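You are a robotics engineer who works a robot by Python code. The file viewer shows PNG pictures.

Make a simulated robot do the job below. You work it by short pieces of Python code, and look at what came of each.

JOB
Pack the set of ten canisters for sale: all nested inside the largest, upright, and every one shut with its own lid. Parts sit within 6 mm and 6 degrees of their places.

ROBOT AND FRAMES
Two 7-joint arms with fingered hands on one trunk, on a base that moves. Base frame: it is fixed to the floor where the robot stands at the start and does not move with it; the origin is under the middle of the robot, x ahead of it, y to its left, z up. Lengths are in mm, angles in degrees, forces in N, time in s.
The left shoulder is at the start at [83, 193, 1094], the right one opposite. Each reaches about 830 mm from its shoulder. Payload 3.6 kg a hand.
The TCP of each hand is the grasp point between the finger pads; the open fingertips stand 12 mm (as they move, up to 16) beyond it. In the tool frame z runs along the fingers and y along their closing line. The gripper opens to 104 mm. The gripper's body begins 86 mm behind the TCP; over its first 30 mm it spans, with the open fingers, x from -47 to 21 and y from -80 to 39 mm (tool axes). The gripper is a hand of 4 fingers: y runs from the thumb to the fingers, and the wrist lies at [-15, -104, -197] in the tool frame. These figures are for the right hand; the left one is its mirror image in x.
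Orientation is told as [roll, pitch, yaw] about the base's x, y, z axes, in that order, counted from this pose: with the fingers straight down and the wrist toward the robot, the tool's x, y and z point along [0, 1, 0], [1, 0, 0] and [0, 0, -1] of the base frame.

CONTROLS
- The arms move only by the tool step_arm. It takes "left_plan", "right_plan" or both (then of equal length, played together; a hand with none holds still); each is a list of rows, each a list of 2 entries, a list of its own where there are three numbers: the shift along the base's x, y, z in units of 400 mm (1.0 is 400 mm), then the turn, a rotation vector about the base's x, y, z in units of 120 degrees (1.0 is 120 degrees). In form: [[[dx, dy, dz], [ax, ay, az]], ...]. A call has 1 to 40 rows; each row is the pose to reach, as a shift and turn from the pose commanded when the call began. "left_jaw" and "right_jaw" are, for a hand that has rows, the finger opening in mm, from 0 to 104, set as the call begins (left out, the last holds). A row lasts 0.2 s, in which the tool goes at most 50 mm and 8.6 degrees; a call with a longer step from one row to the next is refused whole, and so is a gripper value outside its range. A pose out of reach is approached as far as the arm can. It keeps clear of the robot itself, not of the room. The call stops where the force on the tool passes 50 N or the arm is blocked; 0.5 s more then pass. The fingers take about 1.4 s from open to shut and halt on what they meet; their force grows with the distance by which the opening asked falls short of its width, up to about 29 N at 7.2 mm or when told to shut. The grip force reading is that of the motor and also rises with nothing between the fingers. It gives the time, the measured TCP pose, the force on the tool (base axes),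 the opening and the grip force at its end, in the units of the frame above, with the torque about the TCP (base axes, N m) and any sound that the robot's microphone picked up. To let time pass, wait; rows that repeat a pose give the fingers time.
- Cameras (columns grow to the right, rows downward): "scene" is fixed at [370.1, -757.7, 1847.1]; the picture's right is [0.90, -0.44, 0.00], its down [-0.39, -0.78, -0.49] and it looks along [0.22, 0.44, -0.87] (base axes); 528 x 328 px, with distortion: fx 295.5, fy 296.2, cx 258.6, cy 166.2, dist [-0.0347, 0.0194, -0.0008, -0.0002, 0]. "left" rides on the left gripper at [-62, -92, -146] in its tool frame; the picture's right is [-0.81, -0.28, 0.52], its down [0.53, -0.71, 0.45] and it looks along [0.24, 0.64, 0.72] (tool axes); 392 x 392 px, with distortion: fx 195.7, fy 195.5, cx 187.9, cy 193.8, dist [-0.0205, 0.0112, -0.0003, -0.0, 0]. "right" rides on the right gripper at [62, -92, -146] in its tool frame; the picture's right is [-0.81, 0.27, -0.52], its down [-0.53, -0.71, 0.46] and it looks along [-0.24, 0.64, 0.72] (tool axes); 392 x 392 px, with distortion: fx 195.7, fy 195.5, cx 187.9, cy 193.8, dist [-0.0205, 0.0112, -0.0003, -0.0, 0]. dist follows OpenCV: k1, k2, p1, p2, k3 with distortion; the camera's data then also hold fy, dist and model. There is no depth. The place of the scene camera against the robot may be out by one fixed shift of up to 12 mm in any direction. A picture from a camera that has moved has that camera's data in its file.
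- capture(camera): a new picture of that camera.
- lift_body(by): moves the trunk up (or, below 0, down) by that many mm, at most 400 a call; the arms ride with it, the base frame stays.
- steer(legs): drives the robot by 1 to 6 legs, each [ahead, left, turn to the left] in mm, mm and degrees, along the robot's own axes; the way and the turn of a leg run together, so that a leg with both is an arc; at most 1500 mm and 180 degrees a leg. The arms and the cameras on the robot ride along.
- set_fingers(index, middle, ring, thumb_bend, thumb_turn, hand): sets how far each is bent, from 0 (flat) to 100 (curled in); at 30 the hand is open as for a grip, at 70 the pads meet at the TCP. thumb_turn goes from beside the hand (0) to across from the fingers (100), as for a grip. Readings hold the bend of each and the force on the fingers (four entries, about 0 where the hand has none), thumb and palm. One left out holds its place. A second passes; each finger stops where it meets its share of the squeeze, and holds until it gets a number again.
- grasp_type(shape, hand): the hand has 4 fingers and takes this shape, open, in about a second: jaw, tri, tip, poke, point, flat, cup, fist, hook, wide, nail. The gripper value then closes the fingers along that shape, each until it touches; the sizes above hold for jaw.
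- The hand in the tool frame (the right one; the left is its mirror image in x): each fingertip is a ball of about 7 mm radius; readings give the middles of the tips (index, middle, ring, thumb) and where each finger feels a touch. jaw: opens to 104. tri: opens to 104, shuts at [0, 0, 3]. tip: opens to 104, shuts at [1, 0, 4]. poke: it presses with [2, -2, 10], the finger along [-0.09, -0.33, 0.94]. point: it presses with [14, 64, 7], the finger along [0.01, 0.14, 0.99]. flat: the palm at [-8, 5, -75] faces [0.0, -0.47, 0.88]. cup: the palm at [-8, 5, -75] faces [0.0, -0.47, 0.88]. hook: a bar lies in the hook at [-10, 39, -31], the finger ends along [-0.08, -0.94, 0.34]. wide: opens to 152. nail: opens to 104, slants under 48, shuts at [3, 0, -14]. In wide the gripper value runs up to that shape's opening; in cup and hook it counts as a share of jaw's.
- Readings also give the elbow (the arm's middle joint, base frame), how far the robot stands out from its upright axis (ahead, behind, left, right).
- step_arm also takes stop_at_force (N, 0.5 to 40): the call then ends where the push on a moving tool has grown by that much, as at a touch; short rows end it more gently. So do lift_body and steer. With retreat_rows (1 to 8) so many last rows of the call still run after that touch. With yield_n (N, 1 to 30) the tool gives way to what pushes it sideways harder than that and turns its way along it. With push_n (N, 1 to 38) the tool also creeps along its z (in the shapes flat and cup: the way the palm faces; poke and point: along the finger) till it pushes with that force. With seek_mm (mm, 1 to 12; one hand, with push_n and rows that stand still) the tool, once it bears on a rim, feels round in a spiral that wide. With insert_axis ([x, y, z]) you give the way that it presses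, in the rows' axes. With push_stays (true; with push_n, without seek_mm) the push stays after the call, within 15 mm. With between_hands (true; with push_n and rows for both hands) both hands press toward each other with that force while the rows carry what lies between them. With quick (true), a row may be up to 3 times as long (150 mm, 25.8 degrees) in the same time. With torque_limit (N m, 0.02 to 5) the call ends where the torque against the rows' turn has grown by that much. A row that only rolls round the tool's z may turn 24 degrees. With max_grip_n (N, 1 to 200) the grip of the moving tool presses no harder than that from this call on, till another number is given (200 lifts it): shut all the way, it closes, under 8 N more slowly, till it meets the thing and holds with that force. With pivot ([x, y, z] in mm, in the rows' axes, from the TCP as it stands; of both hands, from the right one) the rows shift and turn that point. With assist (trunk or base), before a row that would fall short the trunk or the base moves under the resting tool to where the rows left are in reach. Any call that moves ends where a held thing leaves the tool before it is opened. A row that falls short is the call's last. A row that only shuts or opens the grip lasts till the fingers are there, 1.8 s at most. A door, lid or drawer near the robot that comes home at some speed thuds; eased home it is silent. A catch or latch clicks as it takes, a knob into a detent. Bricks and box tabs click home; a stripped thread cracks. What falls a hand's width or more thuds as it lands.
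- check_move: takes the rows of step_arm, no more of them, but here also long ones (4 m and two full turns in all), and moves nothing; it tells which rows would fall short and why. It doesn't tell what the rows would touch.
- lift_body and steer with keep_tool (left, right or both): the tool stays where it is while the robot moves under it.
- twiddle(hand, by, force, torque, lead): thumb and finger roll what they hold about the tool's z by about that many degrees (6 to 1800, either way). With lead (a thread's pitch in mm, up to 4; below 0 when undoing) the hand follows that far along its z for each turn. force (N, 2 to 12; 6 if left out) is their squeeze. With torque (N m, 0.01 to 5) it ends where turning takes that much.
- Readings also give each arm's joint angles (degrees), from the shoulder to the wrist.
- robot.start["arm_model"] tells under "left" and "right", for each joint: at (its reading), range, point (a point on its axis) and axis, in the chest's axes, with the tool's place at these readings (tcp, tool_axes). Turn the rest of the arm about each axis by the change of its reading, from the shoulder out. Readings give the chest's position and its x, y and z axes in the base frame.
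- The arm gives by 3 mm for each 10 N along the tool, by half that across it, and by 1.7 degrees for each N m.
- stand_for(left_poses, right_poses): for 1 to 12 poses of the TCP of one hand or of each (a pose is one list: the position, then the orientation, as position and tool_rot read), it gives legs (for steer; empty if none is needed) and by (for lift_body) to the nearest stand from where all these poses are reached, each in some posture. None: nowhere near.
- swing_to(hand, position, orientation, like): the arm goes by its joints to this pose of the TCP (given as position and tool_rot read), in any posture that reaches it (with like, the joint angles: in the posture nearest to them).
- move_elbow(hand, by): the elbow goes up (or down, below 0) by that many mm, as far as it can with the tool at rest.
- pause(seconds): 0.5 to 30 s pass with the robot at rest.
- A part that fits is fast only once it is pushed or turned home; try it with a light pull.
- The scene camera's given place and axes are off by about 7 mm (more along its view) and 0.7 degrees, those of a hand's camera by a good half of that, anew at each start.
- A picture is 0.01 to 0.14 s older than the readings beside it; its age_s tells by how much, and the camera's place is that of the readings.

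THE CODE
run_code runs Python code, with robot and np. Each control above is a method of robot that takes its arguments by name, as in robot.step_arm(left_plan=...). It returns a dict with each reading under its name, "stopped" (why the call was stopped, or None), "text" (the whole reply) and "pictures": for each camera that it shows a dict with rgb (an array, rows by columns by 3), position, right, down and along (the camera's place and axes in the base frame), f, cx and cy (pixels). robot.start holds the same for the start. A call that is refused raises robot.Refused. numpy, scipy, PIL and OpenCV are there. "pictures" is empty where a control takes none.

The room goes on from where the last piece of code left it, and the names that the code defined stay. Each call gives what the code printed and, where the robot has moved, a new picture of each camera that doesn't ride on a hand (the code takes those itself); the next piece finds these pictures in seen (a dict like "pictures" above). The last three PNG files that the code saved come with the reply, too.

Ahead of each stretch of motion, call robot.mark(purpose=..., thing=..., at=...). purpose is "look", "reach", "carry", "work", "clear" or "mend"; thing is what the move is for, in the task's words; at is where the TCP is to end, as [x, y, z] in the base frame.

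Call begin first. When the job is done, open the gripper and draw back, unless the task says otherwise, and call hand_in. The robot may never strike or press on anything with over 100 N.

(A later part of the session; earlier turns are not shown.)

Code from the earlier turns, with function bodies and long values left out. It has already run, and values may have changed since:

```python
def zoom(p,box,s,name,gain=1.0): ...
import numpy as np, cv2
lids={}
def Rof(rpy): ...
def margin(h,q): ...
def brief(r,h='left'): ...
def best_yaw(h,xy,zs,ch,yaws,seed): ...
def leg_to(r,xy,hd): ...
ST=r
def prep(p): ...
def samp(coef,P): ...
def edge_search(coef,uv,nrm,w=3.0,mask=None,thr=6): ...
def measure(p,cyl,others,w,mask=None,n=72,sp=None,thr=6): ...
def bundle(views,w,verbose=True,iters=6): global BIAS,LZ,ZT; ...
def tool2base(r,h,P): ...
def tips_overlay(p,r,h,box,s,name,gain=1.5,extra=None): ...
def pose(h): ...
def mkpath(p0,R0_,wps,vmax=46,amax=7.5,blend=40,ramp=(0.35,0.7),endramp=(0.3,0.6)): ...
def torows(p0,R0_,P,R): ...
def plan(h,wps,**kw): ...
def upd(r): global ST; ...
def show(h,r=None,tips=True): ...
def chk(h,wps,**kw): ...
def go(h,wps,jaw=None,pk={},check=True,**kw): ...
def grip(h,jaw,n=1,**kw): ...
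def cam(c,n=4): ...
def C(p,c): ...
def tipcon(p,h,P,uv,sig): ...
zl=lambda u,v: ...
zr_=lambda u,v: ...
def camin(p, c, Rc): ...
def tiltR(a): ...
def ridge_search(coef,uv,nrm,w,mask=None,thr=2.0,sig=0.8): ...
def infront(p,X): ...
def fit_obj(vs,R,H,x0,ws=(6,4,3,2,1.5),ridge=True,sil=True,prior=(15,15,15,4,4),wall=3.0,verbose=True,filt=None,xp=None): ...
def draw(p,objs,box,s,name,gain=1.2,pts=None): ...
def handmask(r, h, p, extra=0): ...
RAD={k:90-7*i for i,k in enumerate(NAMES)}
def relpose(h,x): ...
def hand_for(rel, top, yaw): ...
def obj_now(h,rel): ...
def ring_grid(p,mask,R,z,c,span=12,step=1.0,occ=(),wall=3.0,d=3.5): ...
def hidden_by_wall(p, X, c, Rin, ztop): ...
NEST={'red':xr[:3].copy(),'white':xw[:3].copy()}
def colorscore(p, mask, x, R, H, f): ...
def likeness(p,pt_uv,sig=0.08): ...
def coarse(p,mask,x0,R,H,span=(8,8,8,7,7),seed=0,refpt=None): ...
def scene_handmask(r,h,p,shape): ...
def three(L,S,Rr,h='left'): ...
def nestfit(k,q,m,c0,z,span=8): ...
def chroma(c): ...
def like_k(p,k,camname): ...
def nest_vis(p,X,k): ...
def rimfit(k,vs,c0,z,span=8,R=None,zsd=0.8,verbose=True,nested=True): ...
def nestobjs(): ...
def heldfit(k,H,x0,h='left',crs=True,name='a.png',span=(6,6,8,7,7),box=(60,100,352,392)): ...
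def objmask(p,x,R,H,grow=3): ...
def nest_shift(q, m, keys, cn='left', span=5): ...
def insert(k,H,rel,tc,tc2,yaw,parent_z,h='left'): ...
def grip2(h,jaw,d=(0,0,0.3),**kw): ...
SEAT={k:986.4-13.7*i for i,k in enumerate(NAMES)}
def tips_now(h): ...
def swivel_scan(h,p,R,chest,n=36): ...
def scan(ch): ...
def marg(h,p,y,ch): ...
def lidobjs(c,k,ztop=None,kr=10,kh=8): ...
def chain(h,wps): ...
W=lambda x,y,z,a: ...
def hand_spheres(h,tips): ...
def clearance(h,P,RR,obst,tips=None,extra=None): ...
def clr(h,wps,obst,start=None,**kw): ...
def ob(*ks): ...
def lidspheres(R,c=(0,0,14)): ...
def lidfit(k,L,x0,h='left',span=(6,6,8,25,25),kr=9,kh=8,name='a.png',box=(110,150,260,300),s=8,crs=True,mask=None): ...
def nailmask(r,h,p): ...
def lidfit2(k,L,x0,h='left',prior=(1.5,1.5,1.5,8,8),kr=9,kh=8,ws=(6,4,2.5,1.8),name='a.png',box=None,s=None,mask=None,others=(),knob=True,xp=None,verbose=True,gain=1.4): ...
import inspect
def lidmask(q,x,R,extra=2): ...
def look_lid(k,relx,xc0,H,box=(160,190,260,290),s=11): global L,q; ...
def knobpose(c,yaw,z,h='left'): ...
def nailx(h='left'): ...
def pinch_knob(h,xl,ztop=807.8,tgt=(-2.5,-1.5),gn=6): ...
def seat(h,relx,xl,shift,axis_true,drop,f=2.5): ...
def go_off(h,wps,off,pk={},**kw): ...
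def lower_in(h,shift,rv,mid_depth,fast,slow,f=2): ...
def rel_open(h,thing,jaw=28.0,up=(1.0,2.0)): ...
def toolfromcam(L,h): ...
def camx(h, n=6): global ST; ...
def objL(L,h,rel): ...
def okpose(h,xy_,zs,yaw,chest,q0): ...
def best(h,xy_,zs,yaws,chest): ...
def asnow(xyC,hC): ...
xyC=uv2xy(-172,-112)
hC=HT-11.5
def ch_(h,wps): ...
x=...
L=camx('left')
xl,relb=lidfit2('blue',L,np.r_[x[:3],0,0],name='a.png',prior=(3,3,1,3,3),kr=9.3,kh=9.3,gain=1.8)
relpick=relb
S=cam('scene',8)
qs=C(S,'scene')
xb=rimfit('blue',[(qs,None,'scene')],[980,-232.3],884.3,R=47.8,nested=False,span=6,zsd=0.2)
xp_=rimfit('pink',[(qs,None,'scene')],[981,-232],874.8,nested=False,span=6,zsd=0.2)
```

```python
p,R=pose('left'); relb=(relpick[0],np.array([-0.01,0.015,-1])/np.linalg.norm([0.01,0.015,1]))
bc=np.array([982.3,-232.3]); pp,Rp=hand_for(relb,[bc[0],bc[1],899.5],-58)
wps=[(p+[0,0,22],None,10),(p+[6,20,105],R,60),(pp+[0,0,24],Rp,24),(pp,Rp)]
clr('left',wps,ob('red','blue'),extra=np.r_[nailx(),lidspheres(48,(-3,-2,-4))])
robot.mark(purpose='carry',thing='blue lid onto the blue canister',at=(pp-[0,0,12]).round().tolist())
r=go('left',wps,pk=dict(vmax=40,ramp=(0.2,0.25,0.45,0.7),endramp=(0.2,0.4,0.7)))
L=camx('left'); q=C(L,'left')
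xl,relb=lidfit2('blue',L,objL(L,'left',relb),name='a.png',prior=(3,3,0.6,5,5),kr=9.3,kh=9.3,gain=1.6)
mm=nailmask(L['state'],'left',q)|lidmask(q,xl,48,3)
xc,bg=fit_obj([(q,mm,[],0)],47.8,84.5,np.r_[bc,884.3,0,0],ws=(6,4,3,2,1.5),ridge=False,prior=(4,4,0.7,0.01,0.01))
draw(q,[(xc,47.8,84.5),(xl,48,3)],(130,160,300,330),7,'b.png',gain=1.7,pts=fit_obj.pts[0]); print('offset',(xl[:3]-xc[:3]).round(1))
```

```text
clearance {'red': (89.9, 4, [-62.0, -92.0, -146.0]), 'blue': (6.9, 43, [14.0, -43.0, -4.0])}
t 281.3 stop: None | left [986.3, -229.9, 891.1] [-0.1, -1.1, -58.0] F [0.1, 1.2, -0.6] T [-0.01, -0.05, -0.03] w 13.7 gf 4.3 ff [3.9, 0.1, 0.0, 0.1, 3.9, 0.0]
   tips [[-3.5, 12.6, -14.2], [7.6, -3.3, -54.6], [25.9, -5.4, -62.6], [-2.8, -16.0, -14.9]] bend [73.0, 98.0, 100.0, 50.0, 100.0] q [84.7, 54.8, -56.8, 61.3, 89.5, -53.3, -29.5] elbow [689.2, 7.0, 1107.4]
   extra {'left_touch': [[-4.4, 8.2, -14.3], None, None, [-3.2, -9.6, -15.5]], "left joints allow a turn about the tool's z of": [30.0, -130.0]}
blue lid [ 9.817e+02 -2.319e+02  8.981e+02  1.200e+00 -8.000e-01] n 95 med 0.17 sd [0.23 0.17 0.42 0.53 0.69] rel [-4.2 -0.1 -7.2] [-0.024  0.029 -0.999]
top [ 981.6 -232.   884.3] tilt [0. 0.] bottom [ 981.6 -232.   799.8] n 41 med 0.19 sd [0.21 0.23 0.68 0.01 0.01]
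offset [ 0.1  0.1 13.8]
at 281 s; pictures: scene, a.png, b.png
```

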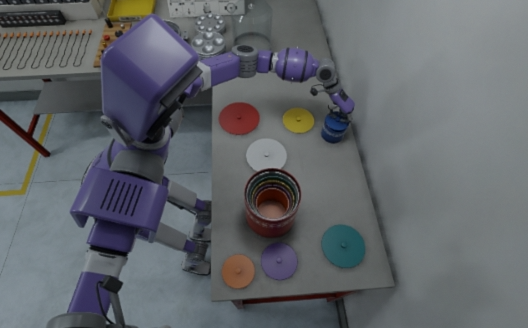

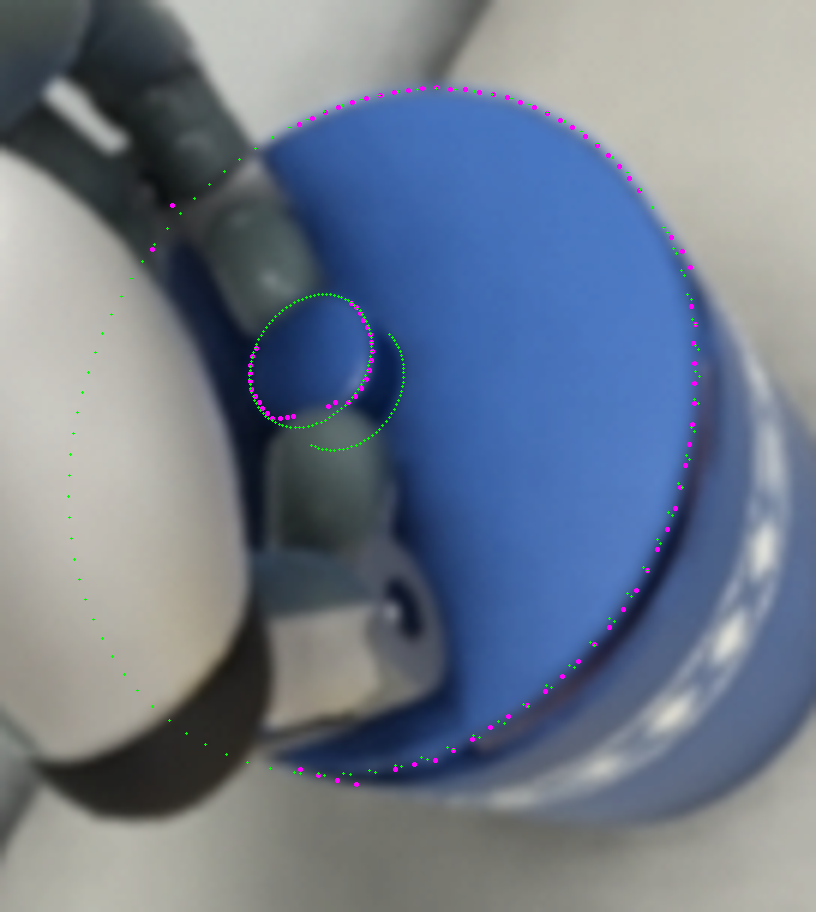

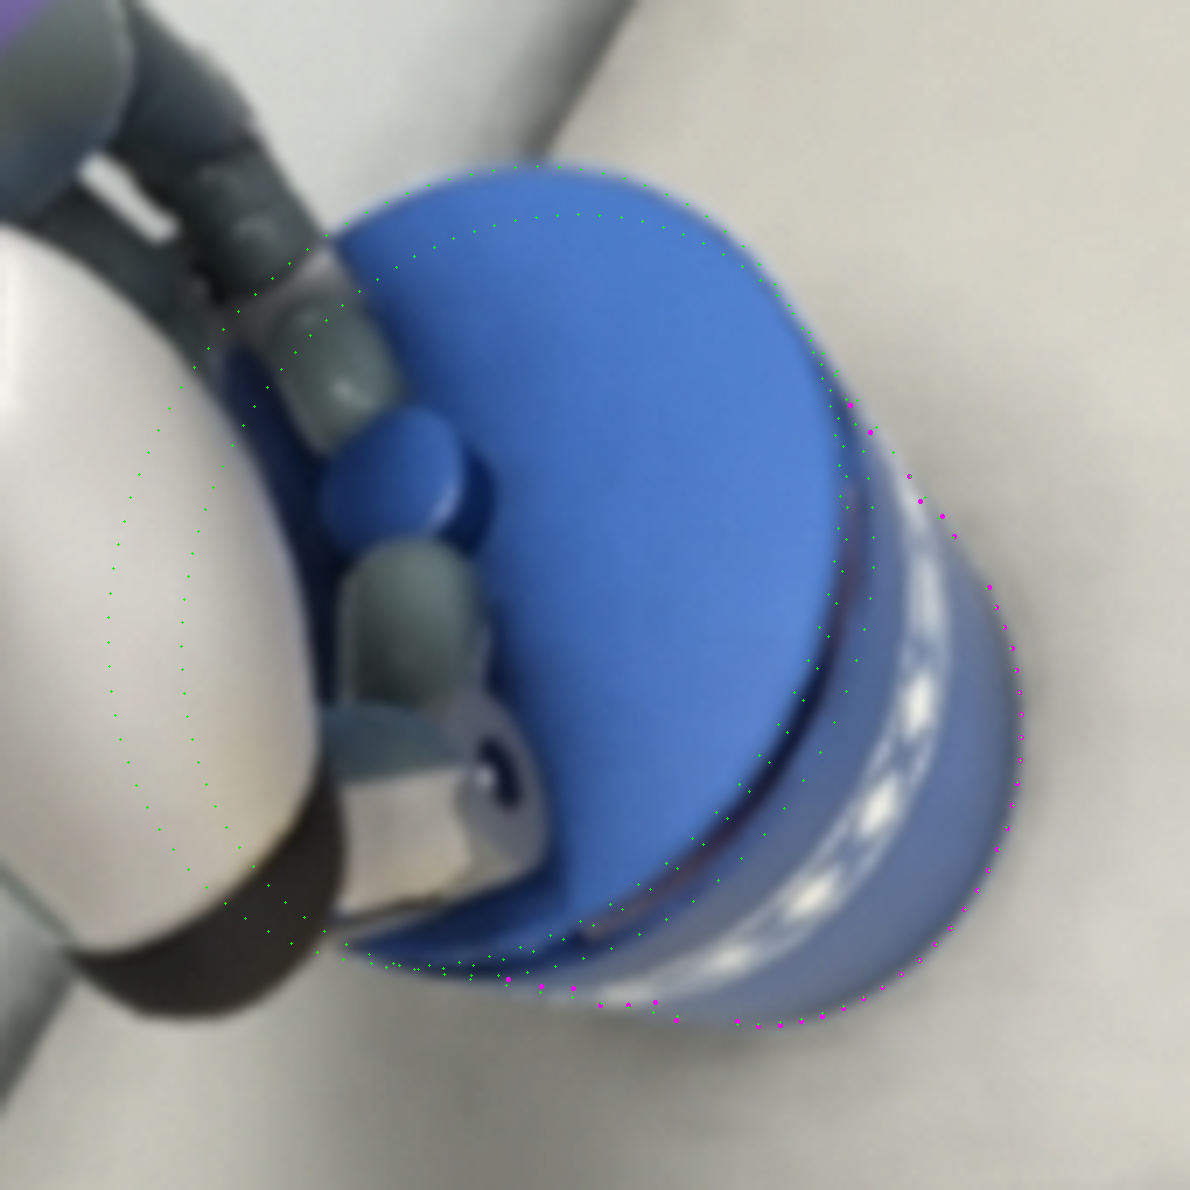

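```python
seat('left',relb,xl,(-0.6,0.7),(-0.018,0.016,-1),15)
L=camx('left'); q=C(L,'left'); print(objL(L,'left',relb))
zoom(L,(130,160,300,330),7,'b.png',1.7)
```

```text
t 283.0 stop: stopped in row 6 (left hand): the force on the tool changed by as much as was asked; the commanded pose now lies on the row's line, as far along as the tool got | left [983.9, -231.1, 881.9] [-1.2, -0.8, -58.1] F [0.5, -0.4, 0.5] T [-0.02, 0.03, -0.01] w 13.6 gf 4.8 ff [5.1, 0.0, 0.0, 0.0, 5.8, 0.0]
   tips [[-3.5, 12.6, -14.2], [8.1, -2.8, -55.3], [25.1, -5.9, -62.9], [-2.1, -15.9, -15.0]] bend [74.0, 99.0, 100.0, 50.0, 100.0] q [84.2, 53.8, -56.4, 59.3, 90.1, -53.6, -30.7] elbow [687.6, 8.8, 1102.9]
   extra {'left_touch': [[-3.6, 7.2, -13.5], None, None, [-3.5, -9.9, -14.2]], "left joints allow a turn about the tool's z of": [20.0, -130.0], 'stopped in row 6 (left hand)': "the force on the tool changed by as much as was asked; the commanded pose now lies on the row's line, as far along as the tool got"}
[ 9.80426734e+02 -2.33268890e+02  8.89019399e+02  8.57242253e-01
  2.96979329e-01]
at 283 s; pictures: scene, b.png
```

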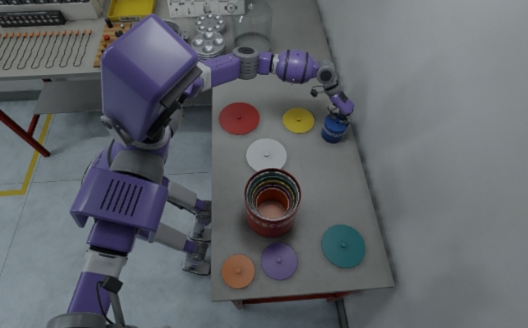

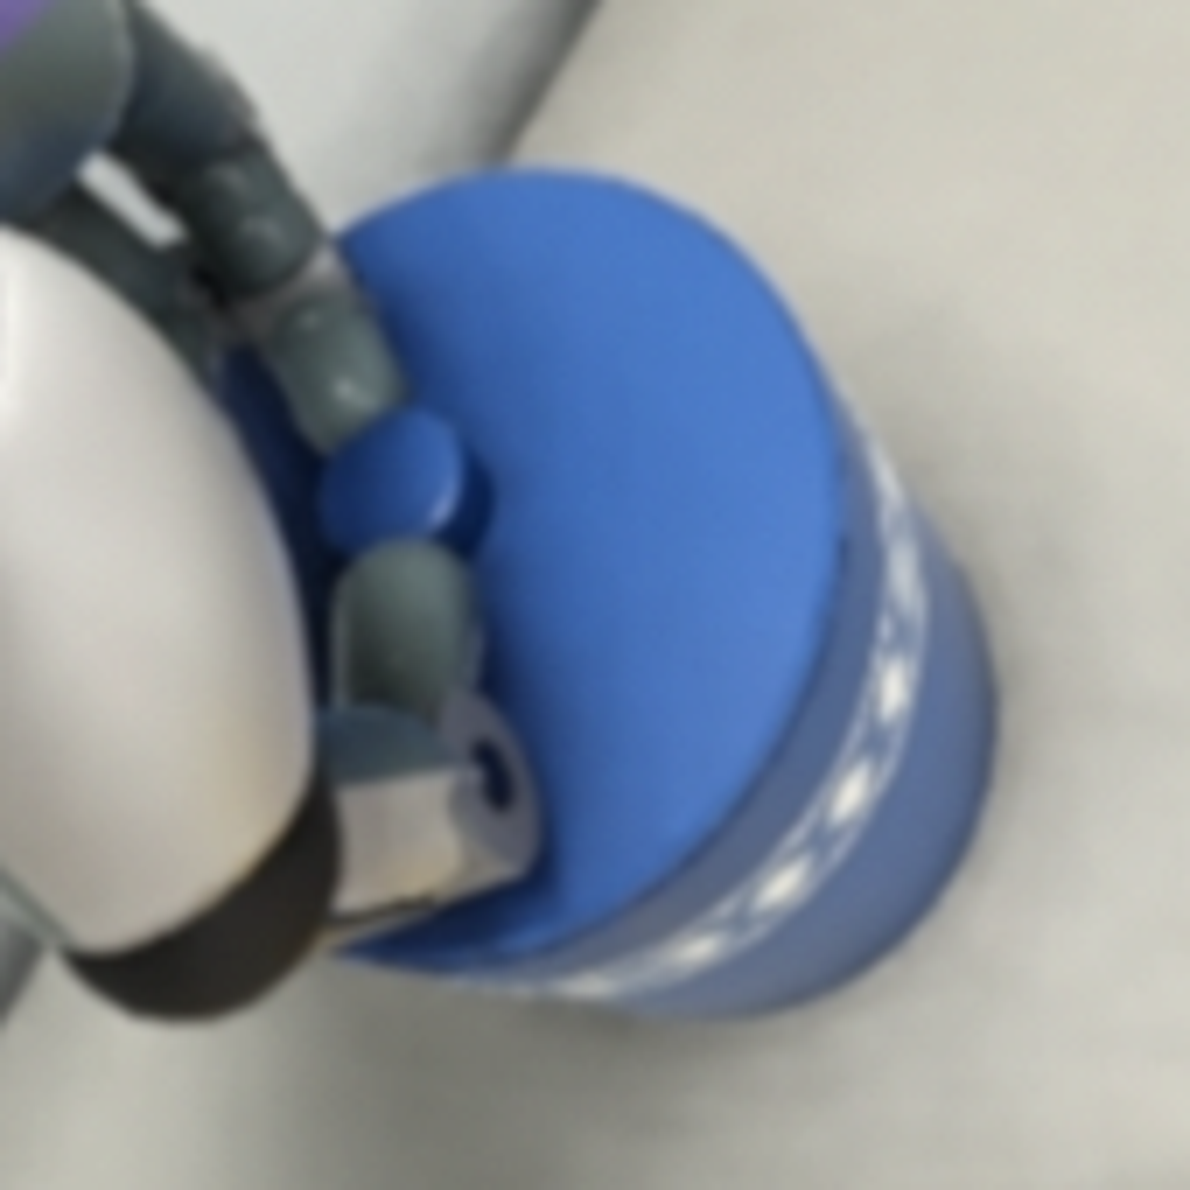

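```python
p,R=pose('left')
robot.mark(purpose='work',thing='press the blue lid home',at=(p-[0,0,2]).round().tolist())
r=upd(robot.step_arm(left_plan=[[[0,0,0],[0,0,0]]]*5,push_n=16,insert_axis=[0,0,-1],left_jaw=0.0,max_grip_n=9)); show('left')
L=camx('left'); q=C(L,'left'); zoom(L,(130,160,300,330),7,'b.png',1.7)
Lseat=L; ms=nailmask(L['state'],'left',q)
xs,bs=fit_obj([(q,ms,[],0)],48,88,np.r_[981.6,-232,887.8,0,0],ws=(3,2,1.5),ridge=False,prior=(2,2,1,5,5))
S=cam('scene',8); qs=C(S,'scene'); print(NEST); zoom(S,(235,160,310,245),12,'a.png',1.6)
```

```text
t 284.1 stop: None | left [984.0, -230.1, 879.9] [-1.0, -1.0, -57.8] F [-2.6, 4.6, 14.4] T [0.06, 0.06, -0.02] w 14.6 gf 8.9 ff [12.2, 0.0, 0.0, 0.1, 20.4, 0.1]
   tips [[-2.3, 12.6, -15.1], [8.1, -2.0, -57.8], [24.9, -3.9, -65.2], [-2.2, -14.8, -15.5]] bend [74.0, 100.0, 100.0, 50.0, 100.0] q [83.7, 53.3, -56.1, 58.6, 90.2, -53.0, -31.3] elbow [692.0, 3.8, 1101.0]
   extra {'left_mean force': [-1.45, 2.74, 10.56], 'left_touch': [[-5.3, 11.6, -11.9], None, None, [-1.0, -13.2, -12.3]], 'right_mean force': [0.22, -0.01, 0.07], "left joints allow a turn about the tool's z of": [20.0, -130.0], 'heard': 'snap'}
top [ 982.6 -232.4  886.6] tilt [0.09 0.06] bottom [ 982.5 -232.3  798.6] n 67 med 0.18 sd [0.5  0.43 0.47 0.35 0.38]
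{'red': array([ 582.5636265 , -439.34940633,  986.03482968]), 'white': array([ 583.18440127, -439.92332233,  973.17963856]), 'teal': array([ 584.74399923, -443.36151888,  958.73784147]), 'yellow': array([ 582.86813224, -444.34533494,  945.40346092]), 'purple': array([ 581.74417216, -445.36106482,  931.50049539]), 'orange': array([ 582.09773582, -444.88724099,  917.81084538])}
at 284 s; pictures: scene, b.png, a.png
```

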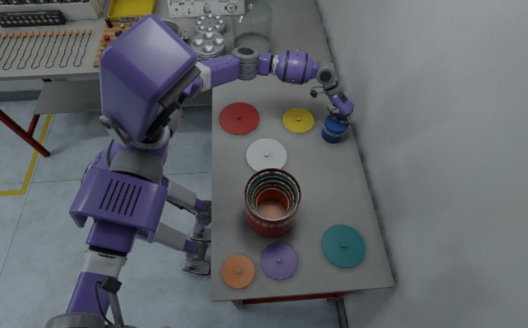

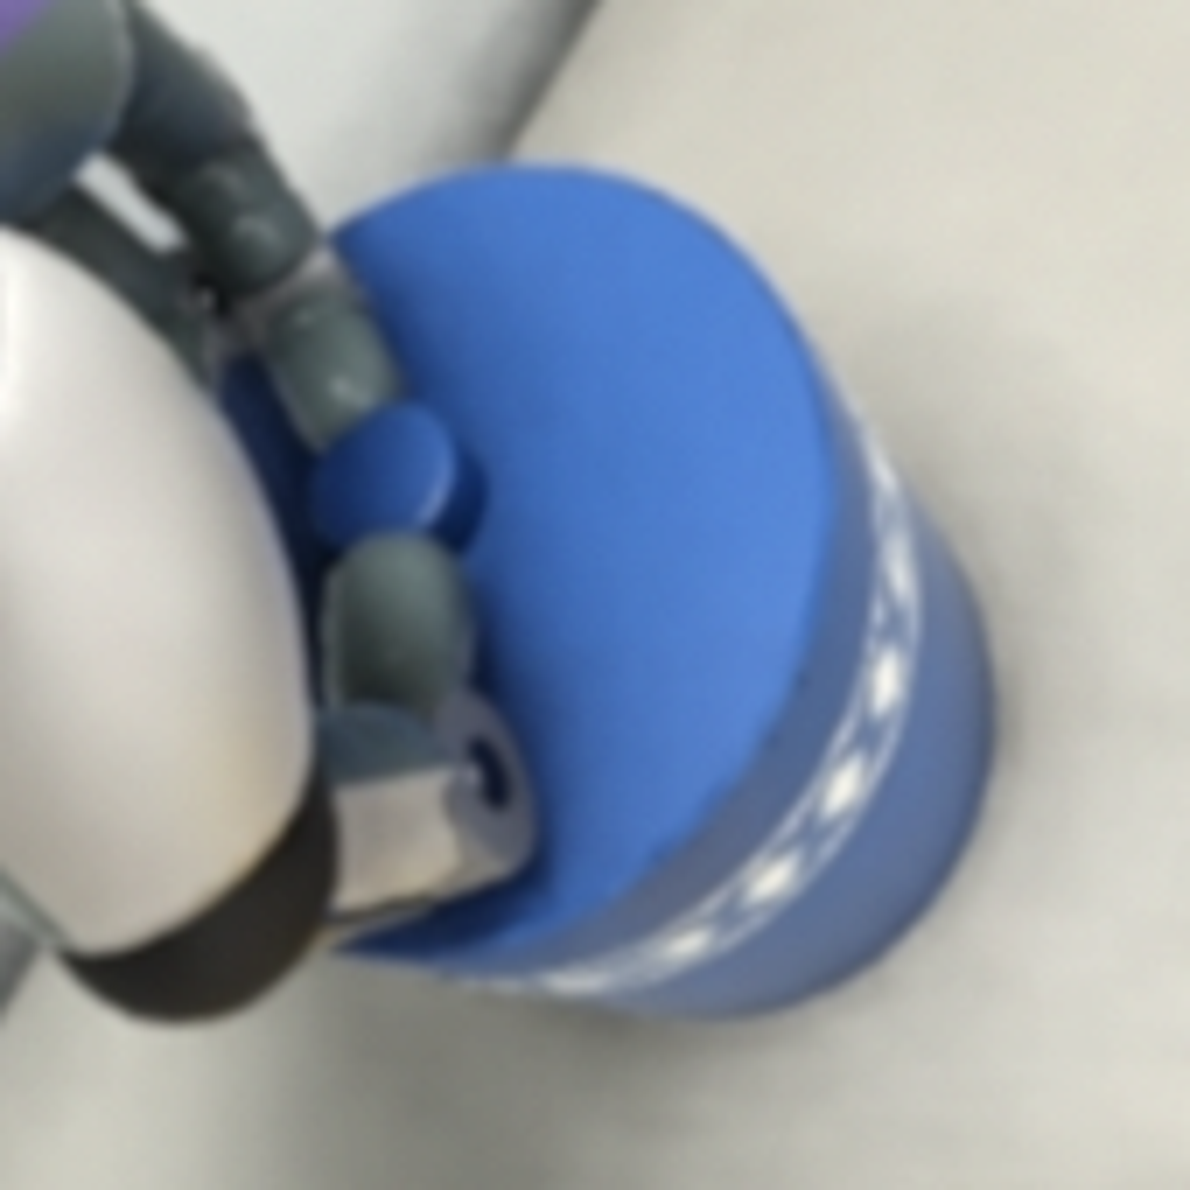

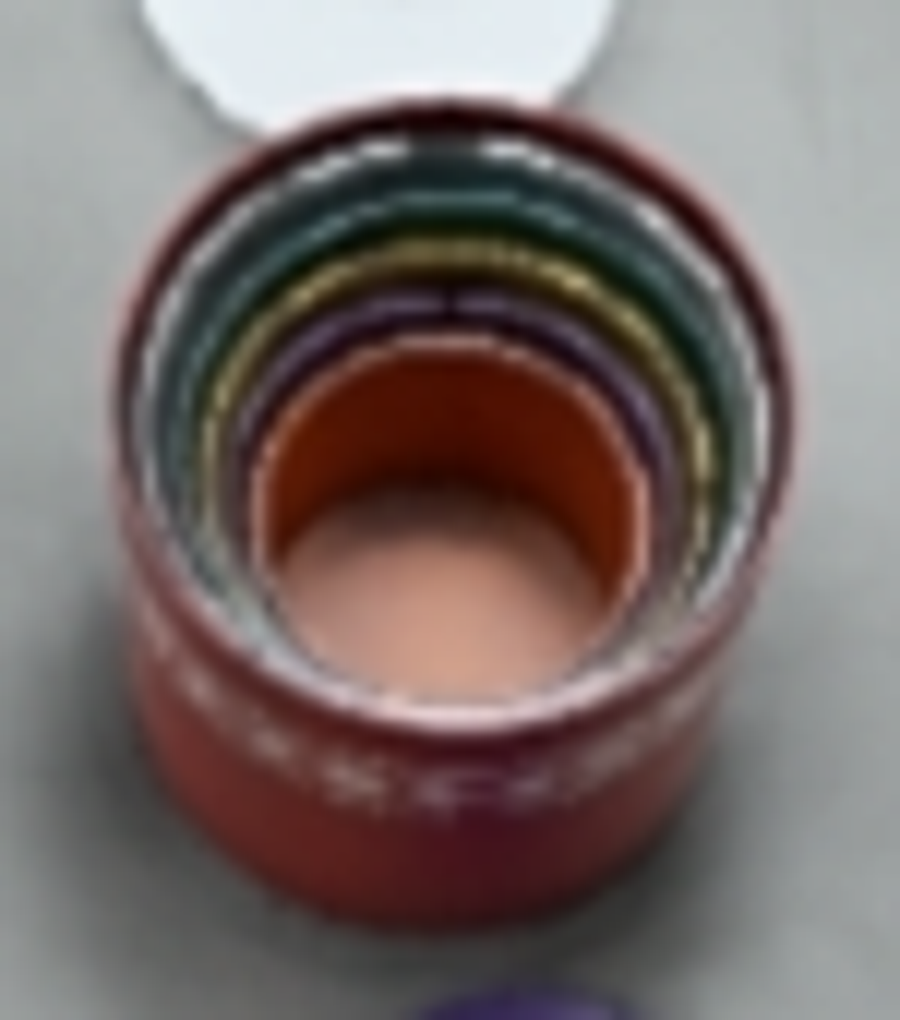

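```python
p,R=pose('left'); relc=(np.array([-3.5,0,-7.3]),Rof([-1.2,-0.8,-58]).T@[0,0,1.])
robot.mark(purpose='carry',thing='shut blue canister into the orange canister in the nest',at=[584,-443,900])
r=upd(robot.step_arm(left_plan=[[[0,0,z/400],[0,0,0]] for z in (6,11,16,22)])); show('left')
L=camx('left'); q=C(L,'left'); m=nailmask(L['state'],'left',q)
x,b=fit_obj([(q,m,[],0)],48,88,objL(L,'left',relc),ws=(5,3,2,1.5),ridge=False,prior=(2,2,1,5,5))
draw(q,[(x,48,88)],(130,160,300,330),7,'a.png',gain=1.6,pts=fit_obj.pts[0])
```

```text
t 285.5 stop: None | left [985.7, -233.1, 892.3] [-1.1, -0.7, -58.0] F [0.2, -0.2, -2.6] T [0.01, -0.03, 0.02] w 13.1 gf 8.5 ff [7.2, 0.1, 0.1, 0.0, 7.4, 0.0]
   tips [[-3.9, 12.9, -14.3], [8.1, -2.0, -57.8], [25.3, -4.0, -66.4], [-2.6, -15.5, -15.1]] bend [74.0, 100.0, 100.0, 50.0, 100.0] q [84.8, 54.1, -55.9, 60.3, 89.3, -54.7, -29.6] elbow [688.4, 7.2, 1106.8]
   extra {'left_touch': [[-4.4, 7.5, -13.5], None, None, [-3.0, -10.7, -15.3]], "left joints allow a turn about the tool's z of": [30.0, -130.0]}
top [ 982.4 -234.4  897.8] tilt [-0.29  0.6 ] bottom [ 981.5 -234.9  809.8] n 65 med 0.16 sd [0.57 0.54 0.53 0.43 0.41]
at 286 s; pictures: scene, a.png
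```

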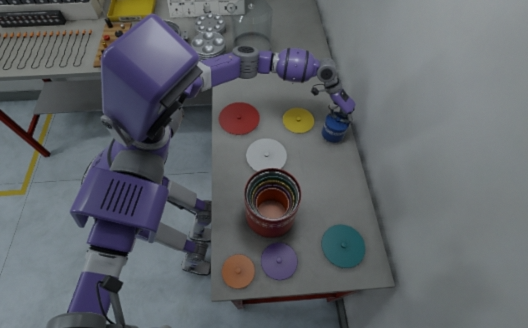

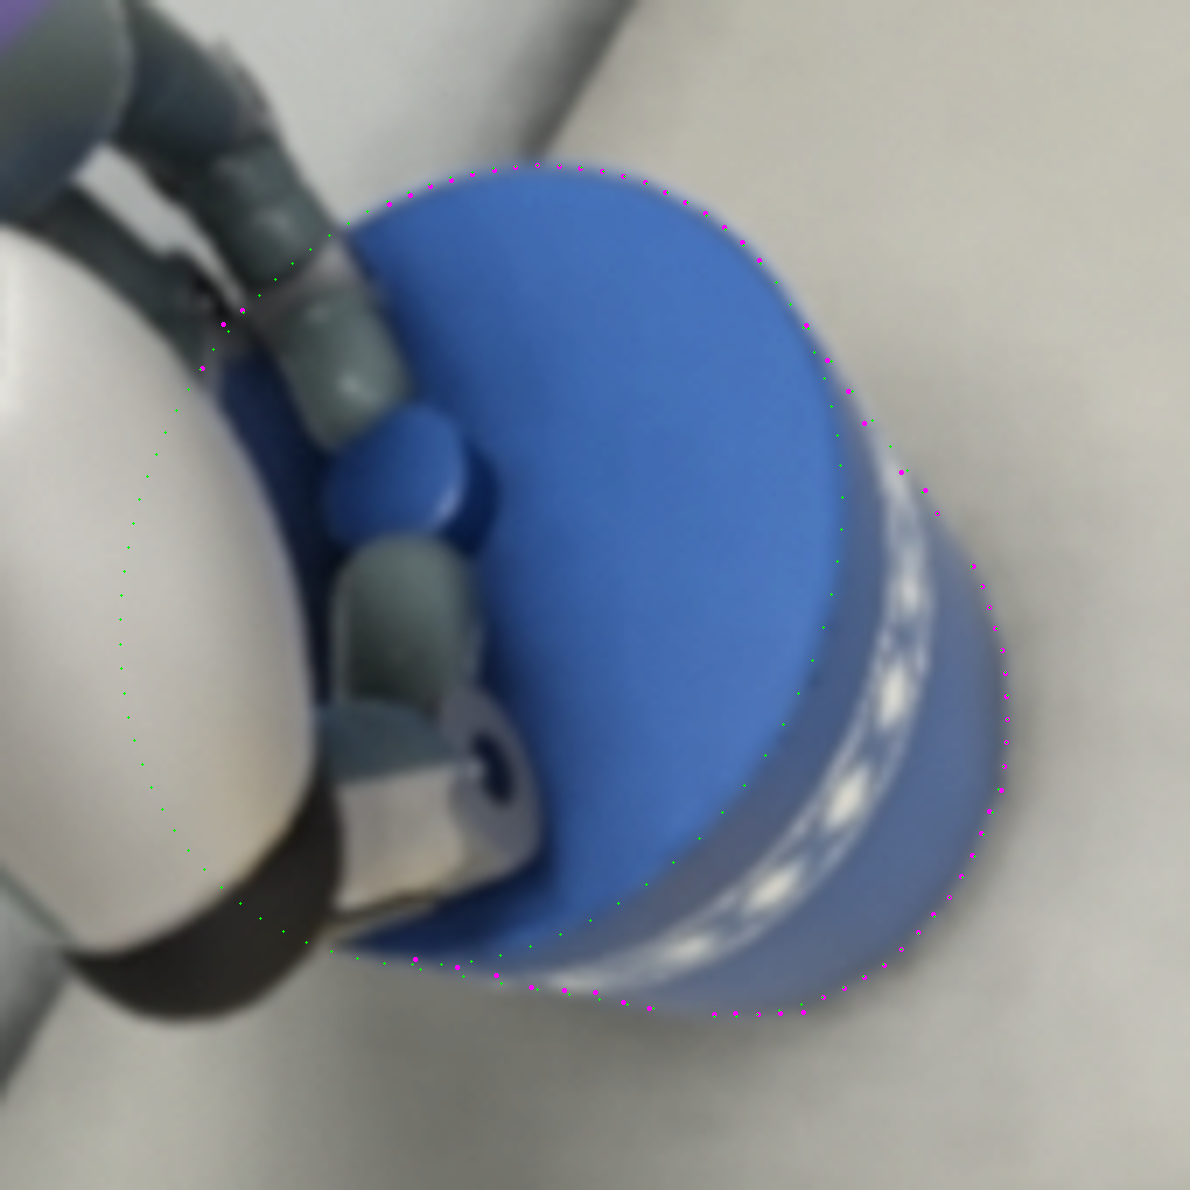

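```python
p,R=pose('left'); pL=np.array(L['state']['left_position']); relc=(R.T@(x[:3]-pL),R.T@tiltR(x[3:])@[0,0,1.]); print(relc)
def funnel(h,p,R,keys=('red','white','teal','yellow','purple','orange')):
    S=np.r_[hand_spheres(h,ST[h+'_fingertips']),nailx(h)]; X=p+S[:,:3]@R.T; out={}
    for k in keys:
        rr=np.linalg.norm(X[:,:2]-NEST[k][:2],axis=1); dr=np.abs(rr-(RAD[k]-1.25))-1.25; dz=X[:,2]-SEAT[k]
        d=np.where(dz>0,np.hypot(np.maximum(dr,0),dz),dr)-S[:,3]; j=d.argmin(); out[k]=(round(float(d[j]),1),S[j,:3].round().tolist())
    return out
yaw=-80; pn,Rn=hand_for(relc,[582.3,-443.5,917.9+88+12],yaw); print(pn)
print(funnel('left',pn-[0,0,110],Rn))
top=np.r_[pn[:2],1088]
wps=[(np.r_[p[:2]+[-15,-8],990],R,70),(np.r_[770,-345,1092],[-1,-0.7,-68],110),(top,Rn,22),(pn,Rn)]
clr('left',wps[:3],ob('red'),extra=np.r_[nailx(),lidspheres(48,(-3,-1,77))]); print(chk('left',wps+[(pn-[0,0,112],Rn)]))
P_,R_=mkpath(p,R,wps,vmax=10); print([(round(np.hypot(*(u[:2]-pn[:2]))),round(u[2]-82)) for u in P_[-16:]])
```

```text
(array([-3.57592404, -0.10121451, -5.92942812]), array([-0.00764896,  0.01341091, -0.99988081]))
[ 585.80824923 -443.06509969 1011.94528388]
{'red': (21.6, [-8.0, 52.0, -38.0]), 'white': (15.2, [-8.0, 52.0, -38.0]), 'teal': (11.7, [-8.0, 52.0, -38.0]), 'yellow': (5.6, [-8.0, 52.0, -38.0]), 'purple': (3.1, [-8.0, 52.0, -38.0]), 'orange': (2.6, [-3.0, -42.0, -28.0])}
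clearance {'red': (18.9, 56, [14.0, -42.0, 77.0])}
every row is in reach
[(69, 1007), (59, 1007), (49, 1007), (40, 1007), (30, 1007), (20, 1006), (10, 1004), (3, 998), (0, 988), (0, 978), (0, 968), (0, 959), (0, 949), (0, 939), (0, 933), (0, 930)]
at 286 s; pictures: scene
```

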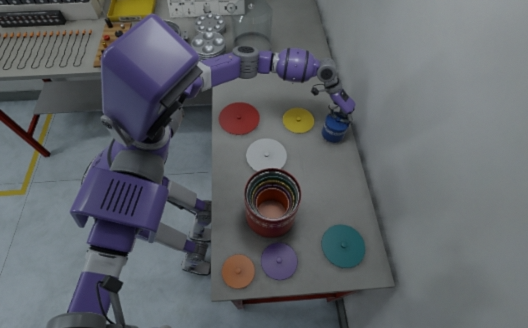

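```python
r=go('left',wps,pk=dict(vmax=32,ramp=(0.25,0.5,0.75),endramp=(0.2,0.35,0.5,0.6,0.7,0.8)))
L=camx('left'); q=C(L,'left'); m=nailmask(L['state'],'left',q)
x,b=fit_obj([(q,m,[],0)],48,88,objL(L,'left',relc),ws=(3,2,1.5),ridge=False,prior=(1.5,1.5,0.7,3,3)); pts=fit_obj.pts[0]
draw(q,[(x,48,88)]+[(np.r_[NEST[k],0,0],RAD[k],0.1) for k in NEST],(100,140,350,390),5,'a.png',gain=1.6,pts=pts)
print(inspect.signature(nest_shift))
```

```text
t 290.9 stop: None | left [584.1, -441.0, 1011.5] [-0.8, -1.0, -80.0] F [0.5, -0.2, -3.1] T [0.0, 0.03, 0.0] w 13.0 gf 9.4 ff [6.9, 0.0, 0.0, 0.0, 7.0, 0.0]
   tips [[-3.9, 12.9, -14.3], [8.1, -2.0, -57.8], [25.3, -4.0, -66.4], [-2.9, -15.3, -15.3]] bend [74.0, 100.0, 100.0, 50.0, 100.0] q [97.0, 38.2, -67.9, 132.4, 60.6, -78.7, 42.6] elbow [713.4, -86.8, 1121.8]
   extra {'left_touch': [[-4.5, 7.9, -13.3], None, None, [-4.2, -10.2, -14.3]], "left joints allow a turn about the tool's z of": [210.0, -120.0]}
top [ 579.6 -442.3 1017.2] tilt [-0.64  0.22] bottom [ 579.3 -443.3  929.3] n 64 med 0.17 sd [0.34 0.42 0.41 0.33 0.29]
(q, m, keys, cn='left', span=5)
at 291 s; pictures: scene, a.png
```

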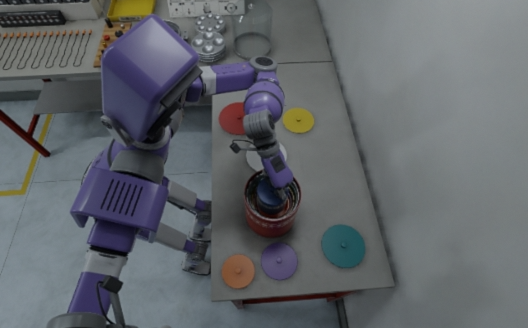

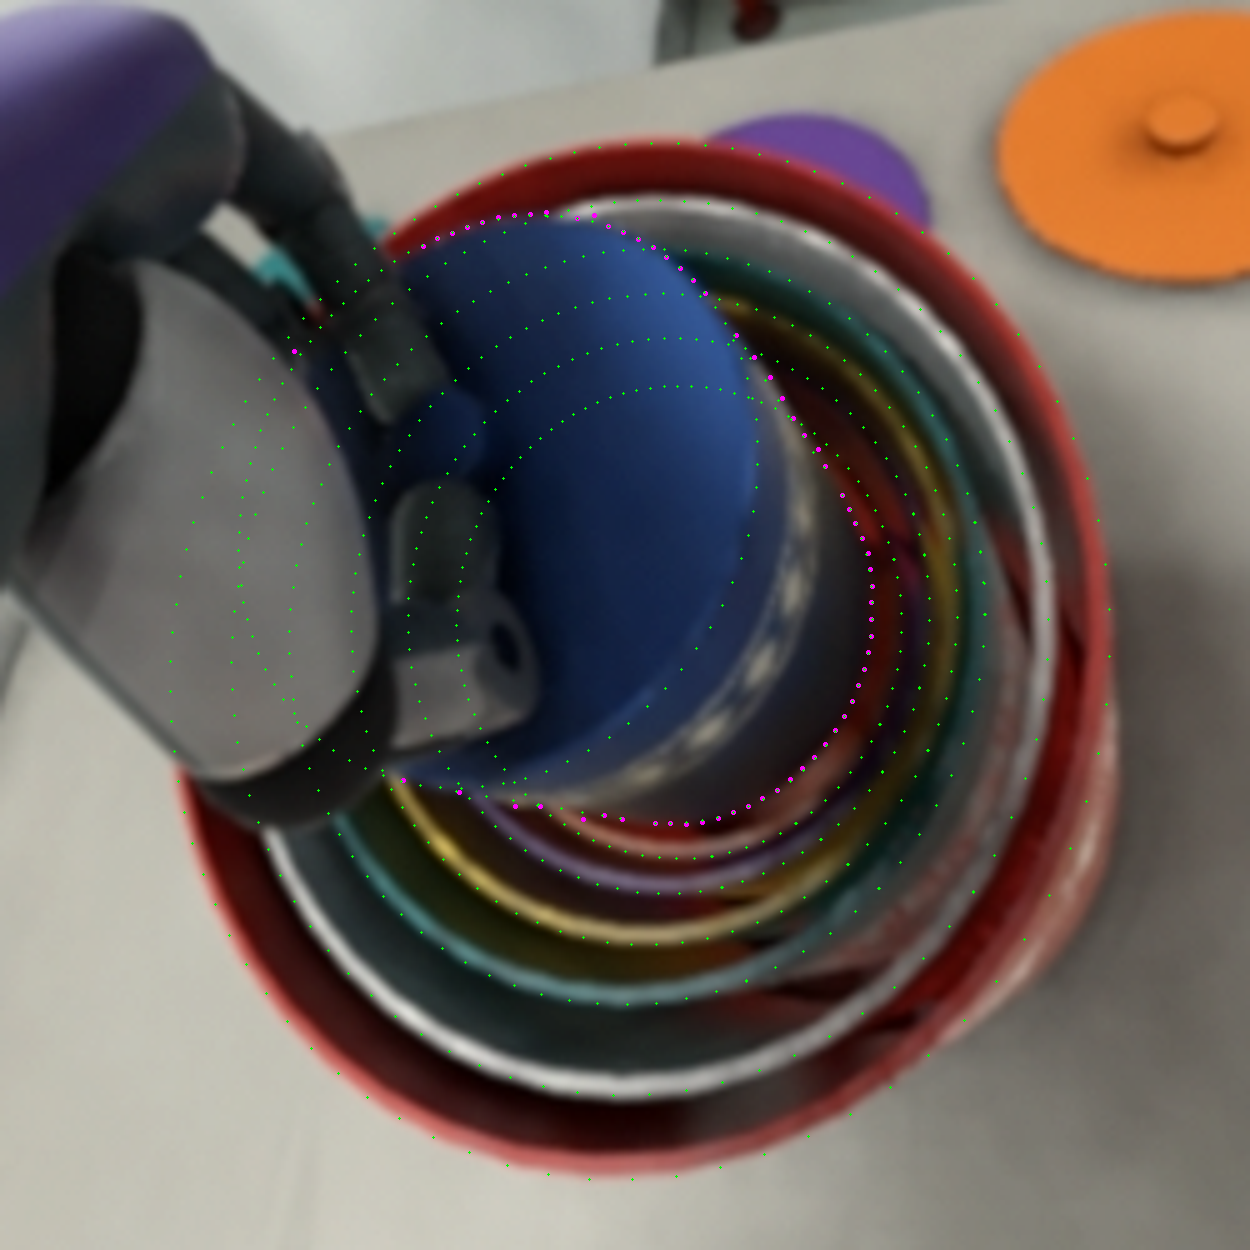

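```python
mm=m|lidmask(q,x,48,3)|lidmask(q,np.r_[b,x[3:]],48,4)|lidmask(q,np.r_[(b+x[:3])/2,x[3:]],48,4)
print(nest_shift(q,mm,['red','white','teal','yellow','purple','orange']))
for k in ('orange','purple','yellow'): rimfit(k,[(q,mm,'left')],NEST[k][:2],SEAT[k],span=3)
```

```text
nest shift [-0.5  0. ] 53.6 [('red', 88), ('white', 75), ('teal', 67), ('yellow', 62), ('purple', 53), ('orange', 0)]
[-0.5  0. ]
orange [ 582.2 -445.1  917.9] grid [ 583.1 -445.9] 16.2 n 20 med 0.07
purple [ 581.7 -445.5  931.6] grid [ 582.7 -445.9] 11.3 n 4 med 0.07
yellow [ 582.2 -444.5  946.4] grid [ 582.9 -446.3] 14.3 n 23 med 0.12
at 291 s; pictures: none, as the robot has not moved
```

```python
lower_in('left',(2.3,-0.6),(0.6,-0.2,0),40,92,24)
L=camx('left'); q=C(L,'left'); m=nailmask(L['state'],'left',q); x=objL(L,'left',relc); print(x)
draw(q,[(x,48,0.1)]+[(np.r_[NEST[k],0,0],RAD[k],0.1) for k in NEST],(60,60,392,392),4,'a.png',gain=1.8)
```

```text
t 293.2 stop: None | left [586.8, -442.3, 919.7] [-0.3, -0.4, -79.9] F [-0.3, 0.6, -1.9] T [0.04, -0.04, 0.0] w 13.1 gf 9.1 ff [7.7, 0.0, 0.0, 0.0, 8.0, 0.0]
   tips [[-3.4, 14.2, -13.1], [8.1, -2.0, -57.8], [25.3, -4.0, -66.4], [-2.9, -15.3, -15.3]] bend [74.0, 100.0, 100.0, 50.0, 100.0] q [86.6, 39.2, -75.7, 129.3, 46.3, -70.7, 40.5] elbow [696.1, -69.0, 1077.5]
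   extra {'left_touch': [[-3.9, 8.0, -13.2], None, None, [-3.9, -10.8, -14.7]], "left joints allow a turn about the tool's z of": [210.0, -120.0]}
t 295.3 stop: stopped in row 6 (left hand): the force on the tool changed by as much as was asked; the commanded pose now lies on the row's line, as far along as the tool got | left [586.8, -443.3, 900.3] [-0.3, -0.4, -79.9] F [0.1, -0.8, -2.1] T [0.01, 0.0, 0.0] w 13.2 gf 9.0 ff [8.0, 0.0, 0.0, 0.1, 8.0, 0.0]
   tips [[-3.4, 14.2, -13.1], [8.1, -2.0, -57.8], [25.3, -4.0, -66.4], [-2.9, -15.3, -15.3]] bend [74.0, 100.0, 100.0, 50.0, 100.0] q [84.7, 39.4, -77.8, 128.0, 43.1, -68.2, 40.5] elbow [692.7, -65.9, 1070.5]
   extra {'left_touch': [[-4.8, 7.9, -11.3], None, None, [-3.8, -10.4, -14.5]], "left joints allow a turn about the tool's z of": [210.0, -120.0], 'stopped in row 6 (left hand)': "the force on the tool changed by as much as was asked; the commanded pose now lies on the row's line, as far along as the tool got"}
[ 5.83234194e+02 -4.42900741e+02  9.05408825e+02  3.86954920e-01
 -7.15357528e-02]
at 295 s; pictures: scene, a.png
```

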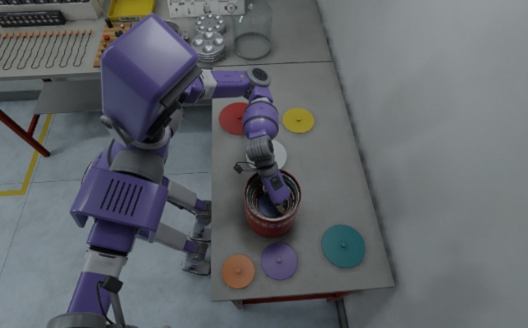

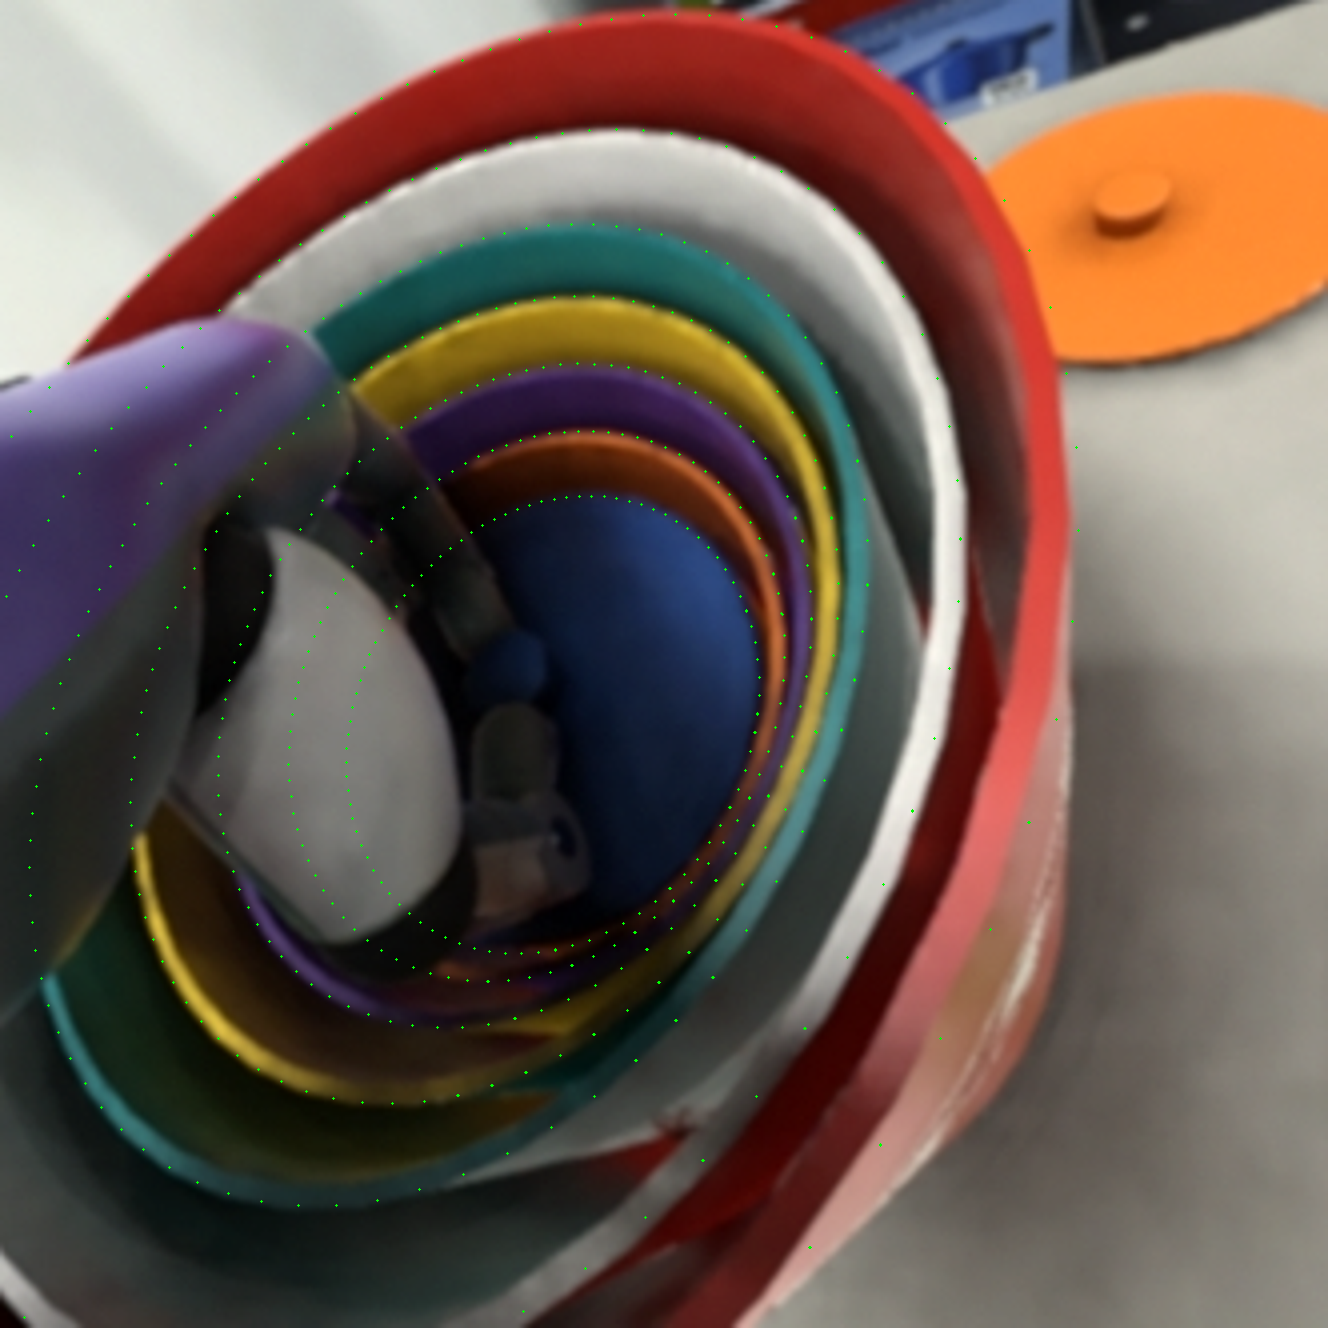

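```python
rel_open('left','blue canister in the nest',jaw=19.0,up=(0.3,2.5))
L=camx('left',6); q=C(L,'left'); m=nailmask(L['state'],'left',q)
NEST['blue']=rimfit('blue',[(q,m,'left')],[583,-443],906.7,span=4)
def plan2(wl,wr,pl={},pr={},offl=(0,0,0),offr=(0,0,0),delay=(0,0)):
    out=[]
    for h,w,pk,off,dl in (('left',wl,pl,offl,delay[0]),('right',wr,pr,offr,delay[1])):
        p0,R=pose(h); p0=p0+np.array(off,float); P,RR=mkpath(p0,R,w,**pk); out.append([[[0,0,0],[0,0,0]]]*dl+torows(p0,R,P,RR))
    n=max(len(o) for o in out); print('rows',[len(o) for o in out])
    return [o+[o[-1]]*(n-len(o)) for o in out]
p,R=pose('left'); pr_,Rr_=pose('right')
py,Ry=knobpose(lids['yellow'],-60,850); po,Ro=knobpose(lids['orange'],45,850,'right')
wl=[(np.r_[p[:2],1025],R,25),(py+[-60,-60,110],[0,0,-63],90),(py,Ry)]
wr=[(np.r_[350,-660,1040],[0,0,10],80),(po+[0,-4,50],Ro,40),(po,Ro)]
a,b=plan2(wl,wr,dict(vmax=44,ramp=(0.3,0.6),endramp=(0.25,0.5,0.8)),dict(vmax=44,ramp=(0.3,0.6),endramp=(0.25,0.5,0.8)))
print(robot.check_move(left_plan=a,right_plan=b)['text'][:600])
clr('left',wl[1:],ob('red'),start=(np.r_[p[:2],1010],R),extra=nailx()); clr('right',wr,ob('red'),extra=nailx('right'))
P_,R_=mkpath(p,R,wl,vmax=10); print([(round(np.hypot(*(u[:2]-p[:2]))),round(u[2])) for u in P_[8:24]])
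```

```text
t 296.7 stop: None | left [587.3, -443.1, 901.6] [-0.3, -0.4, -79.9] F [0.1, 0.4, -0.1] T [0.03, 0.01, 0.0] w 18.5 gf 0.0 ff [0.1, 0.0, 0.1, 0.0, 0.0, 0.0]
   tips [[-2.9, 16.8, -13.8], [8.5, -4.3, -51.8], [24.7, -6.8, -59.7], [-3.2, -18.6, -14.9]] bend [72.0, 96.0, 98.0, 50.0, 100.0] q [84.9, 39.4, -77.6, 128.1, 43.4, -68.4, 40.5] elbow [689.7, -68.9, 1072.5]
   extra {"left joints allow a turn about the tool's z of": [210.0, -120.0]}
blue [ 582.1 -442.7  906.7] grid [ 582.5 -441. ] 25.2 n 30 med 0.1
rows [17, 15]
every row is in reach
left fingertips at the last pose, as now bent (base frame): [[893.0, -121.0, 864.0], [892.0, -98.0, 902.0], [906.0, -88.0, 909.0], [876.0, -92.0, 865.0]]
right fingertips at the last pose, as now bent (base frame): [[434.0, -530.0, 847.0], [447.0, -542.0, 846.0], [459.0, -554.0, 850.0], [356.0, -617.0, 848.0]]
clearance {'red': (17.1, 10, [-3.0, 17.0, -14.0])}
clearance {'red': (66.5, 44, [-11.0, 63.0, -36.0])}
[(0, 982), (0, 992), (0, 1002), (2, 1011), (8, 1019), (17, 1021), (27, 1020), (37, 1018), (47, 1017), (57, 1015), (67, 1013), (76, 1011), (86, 1010), (96, 1008), (106, 1006), (115, 1005)]
at 297 s; pictures: scene
```

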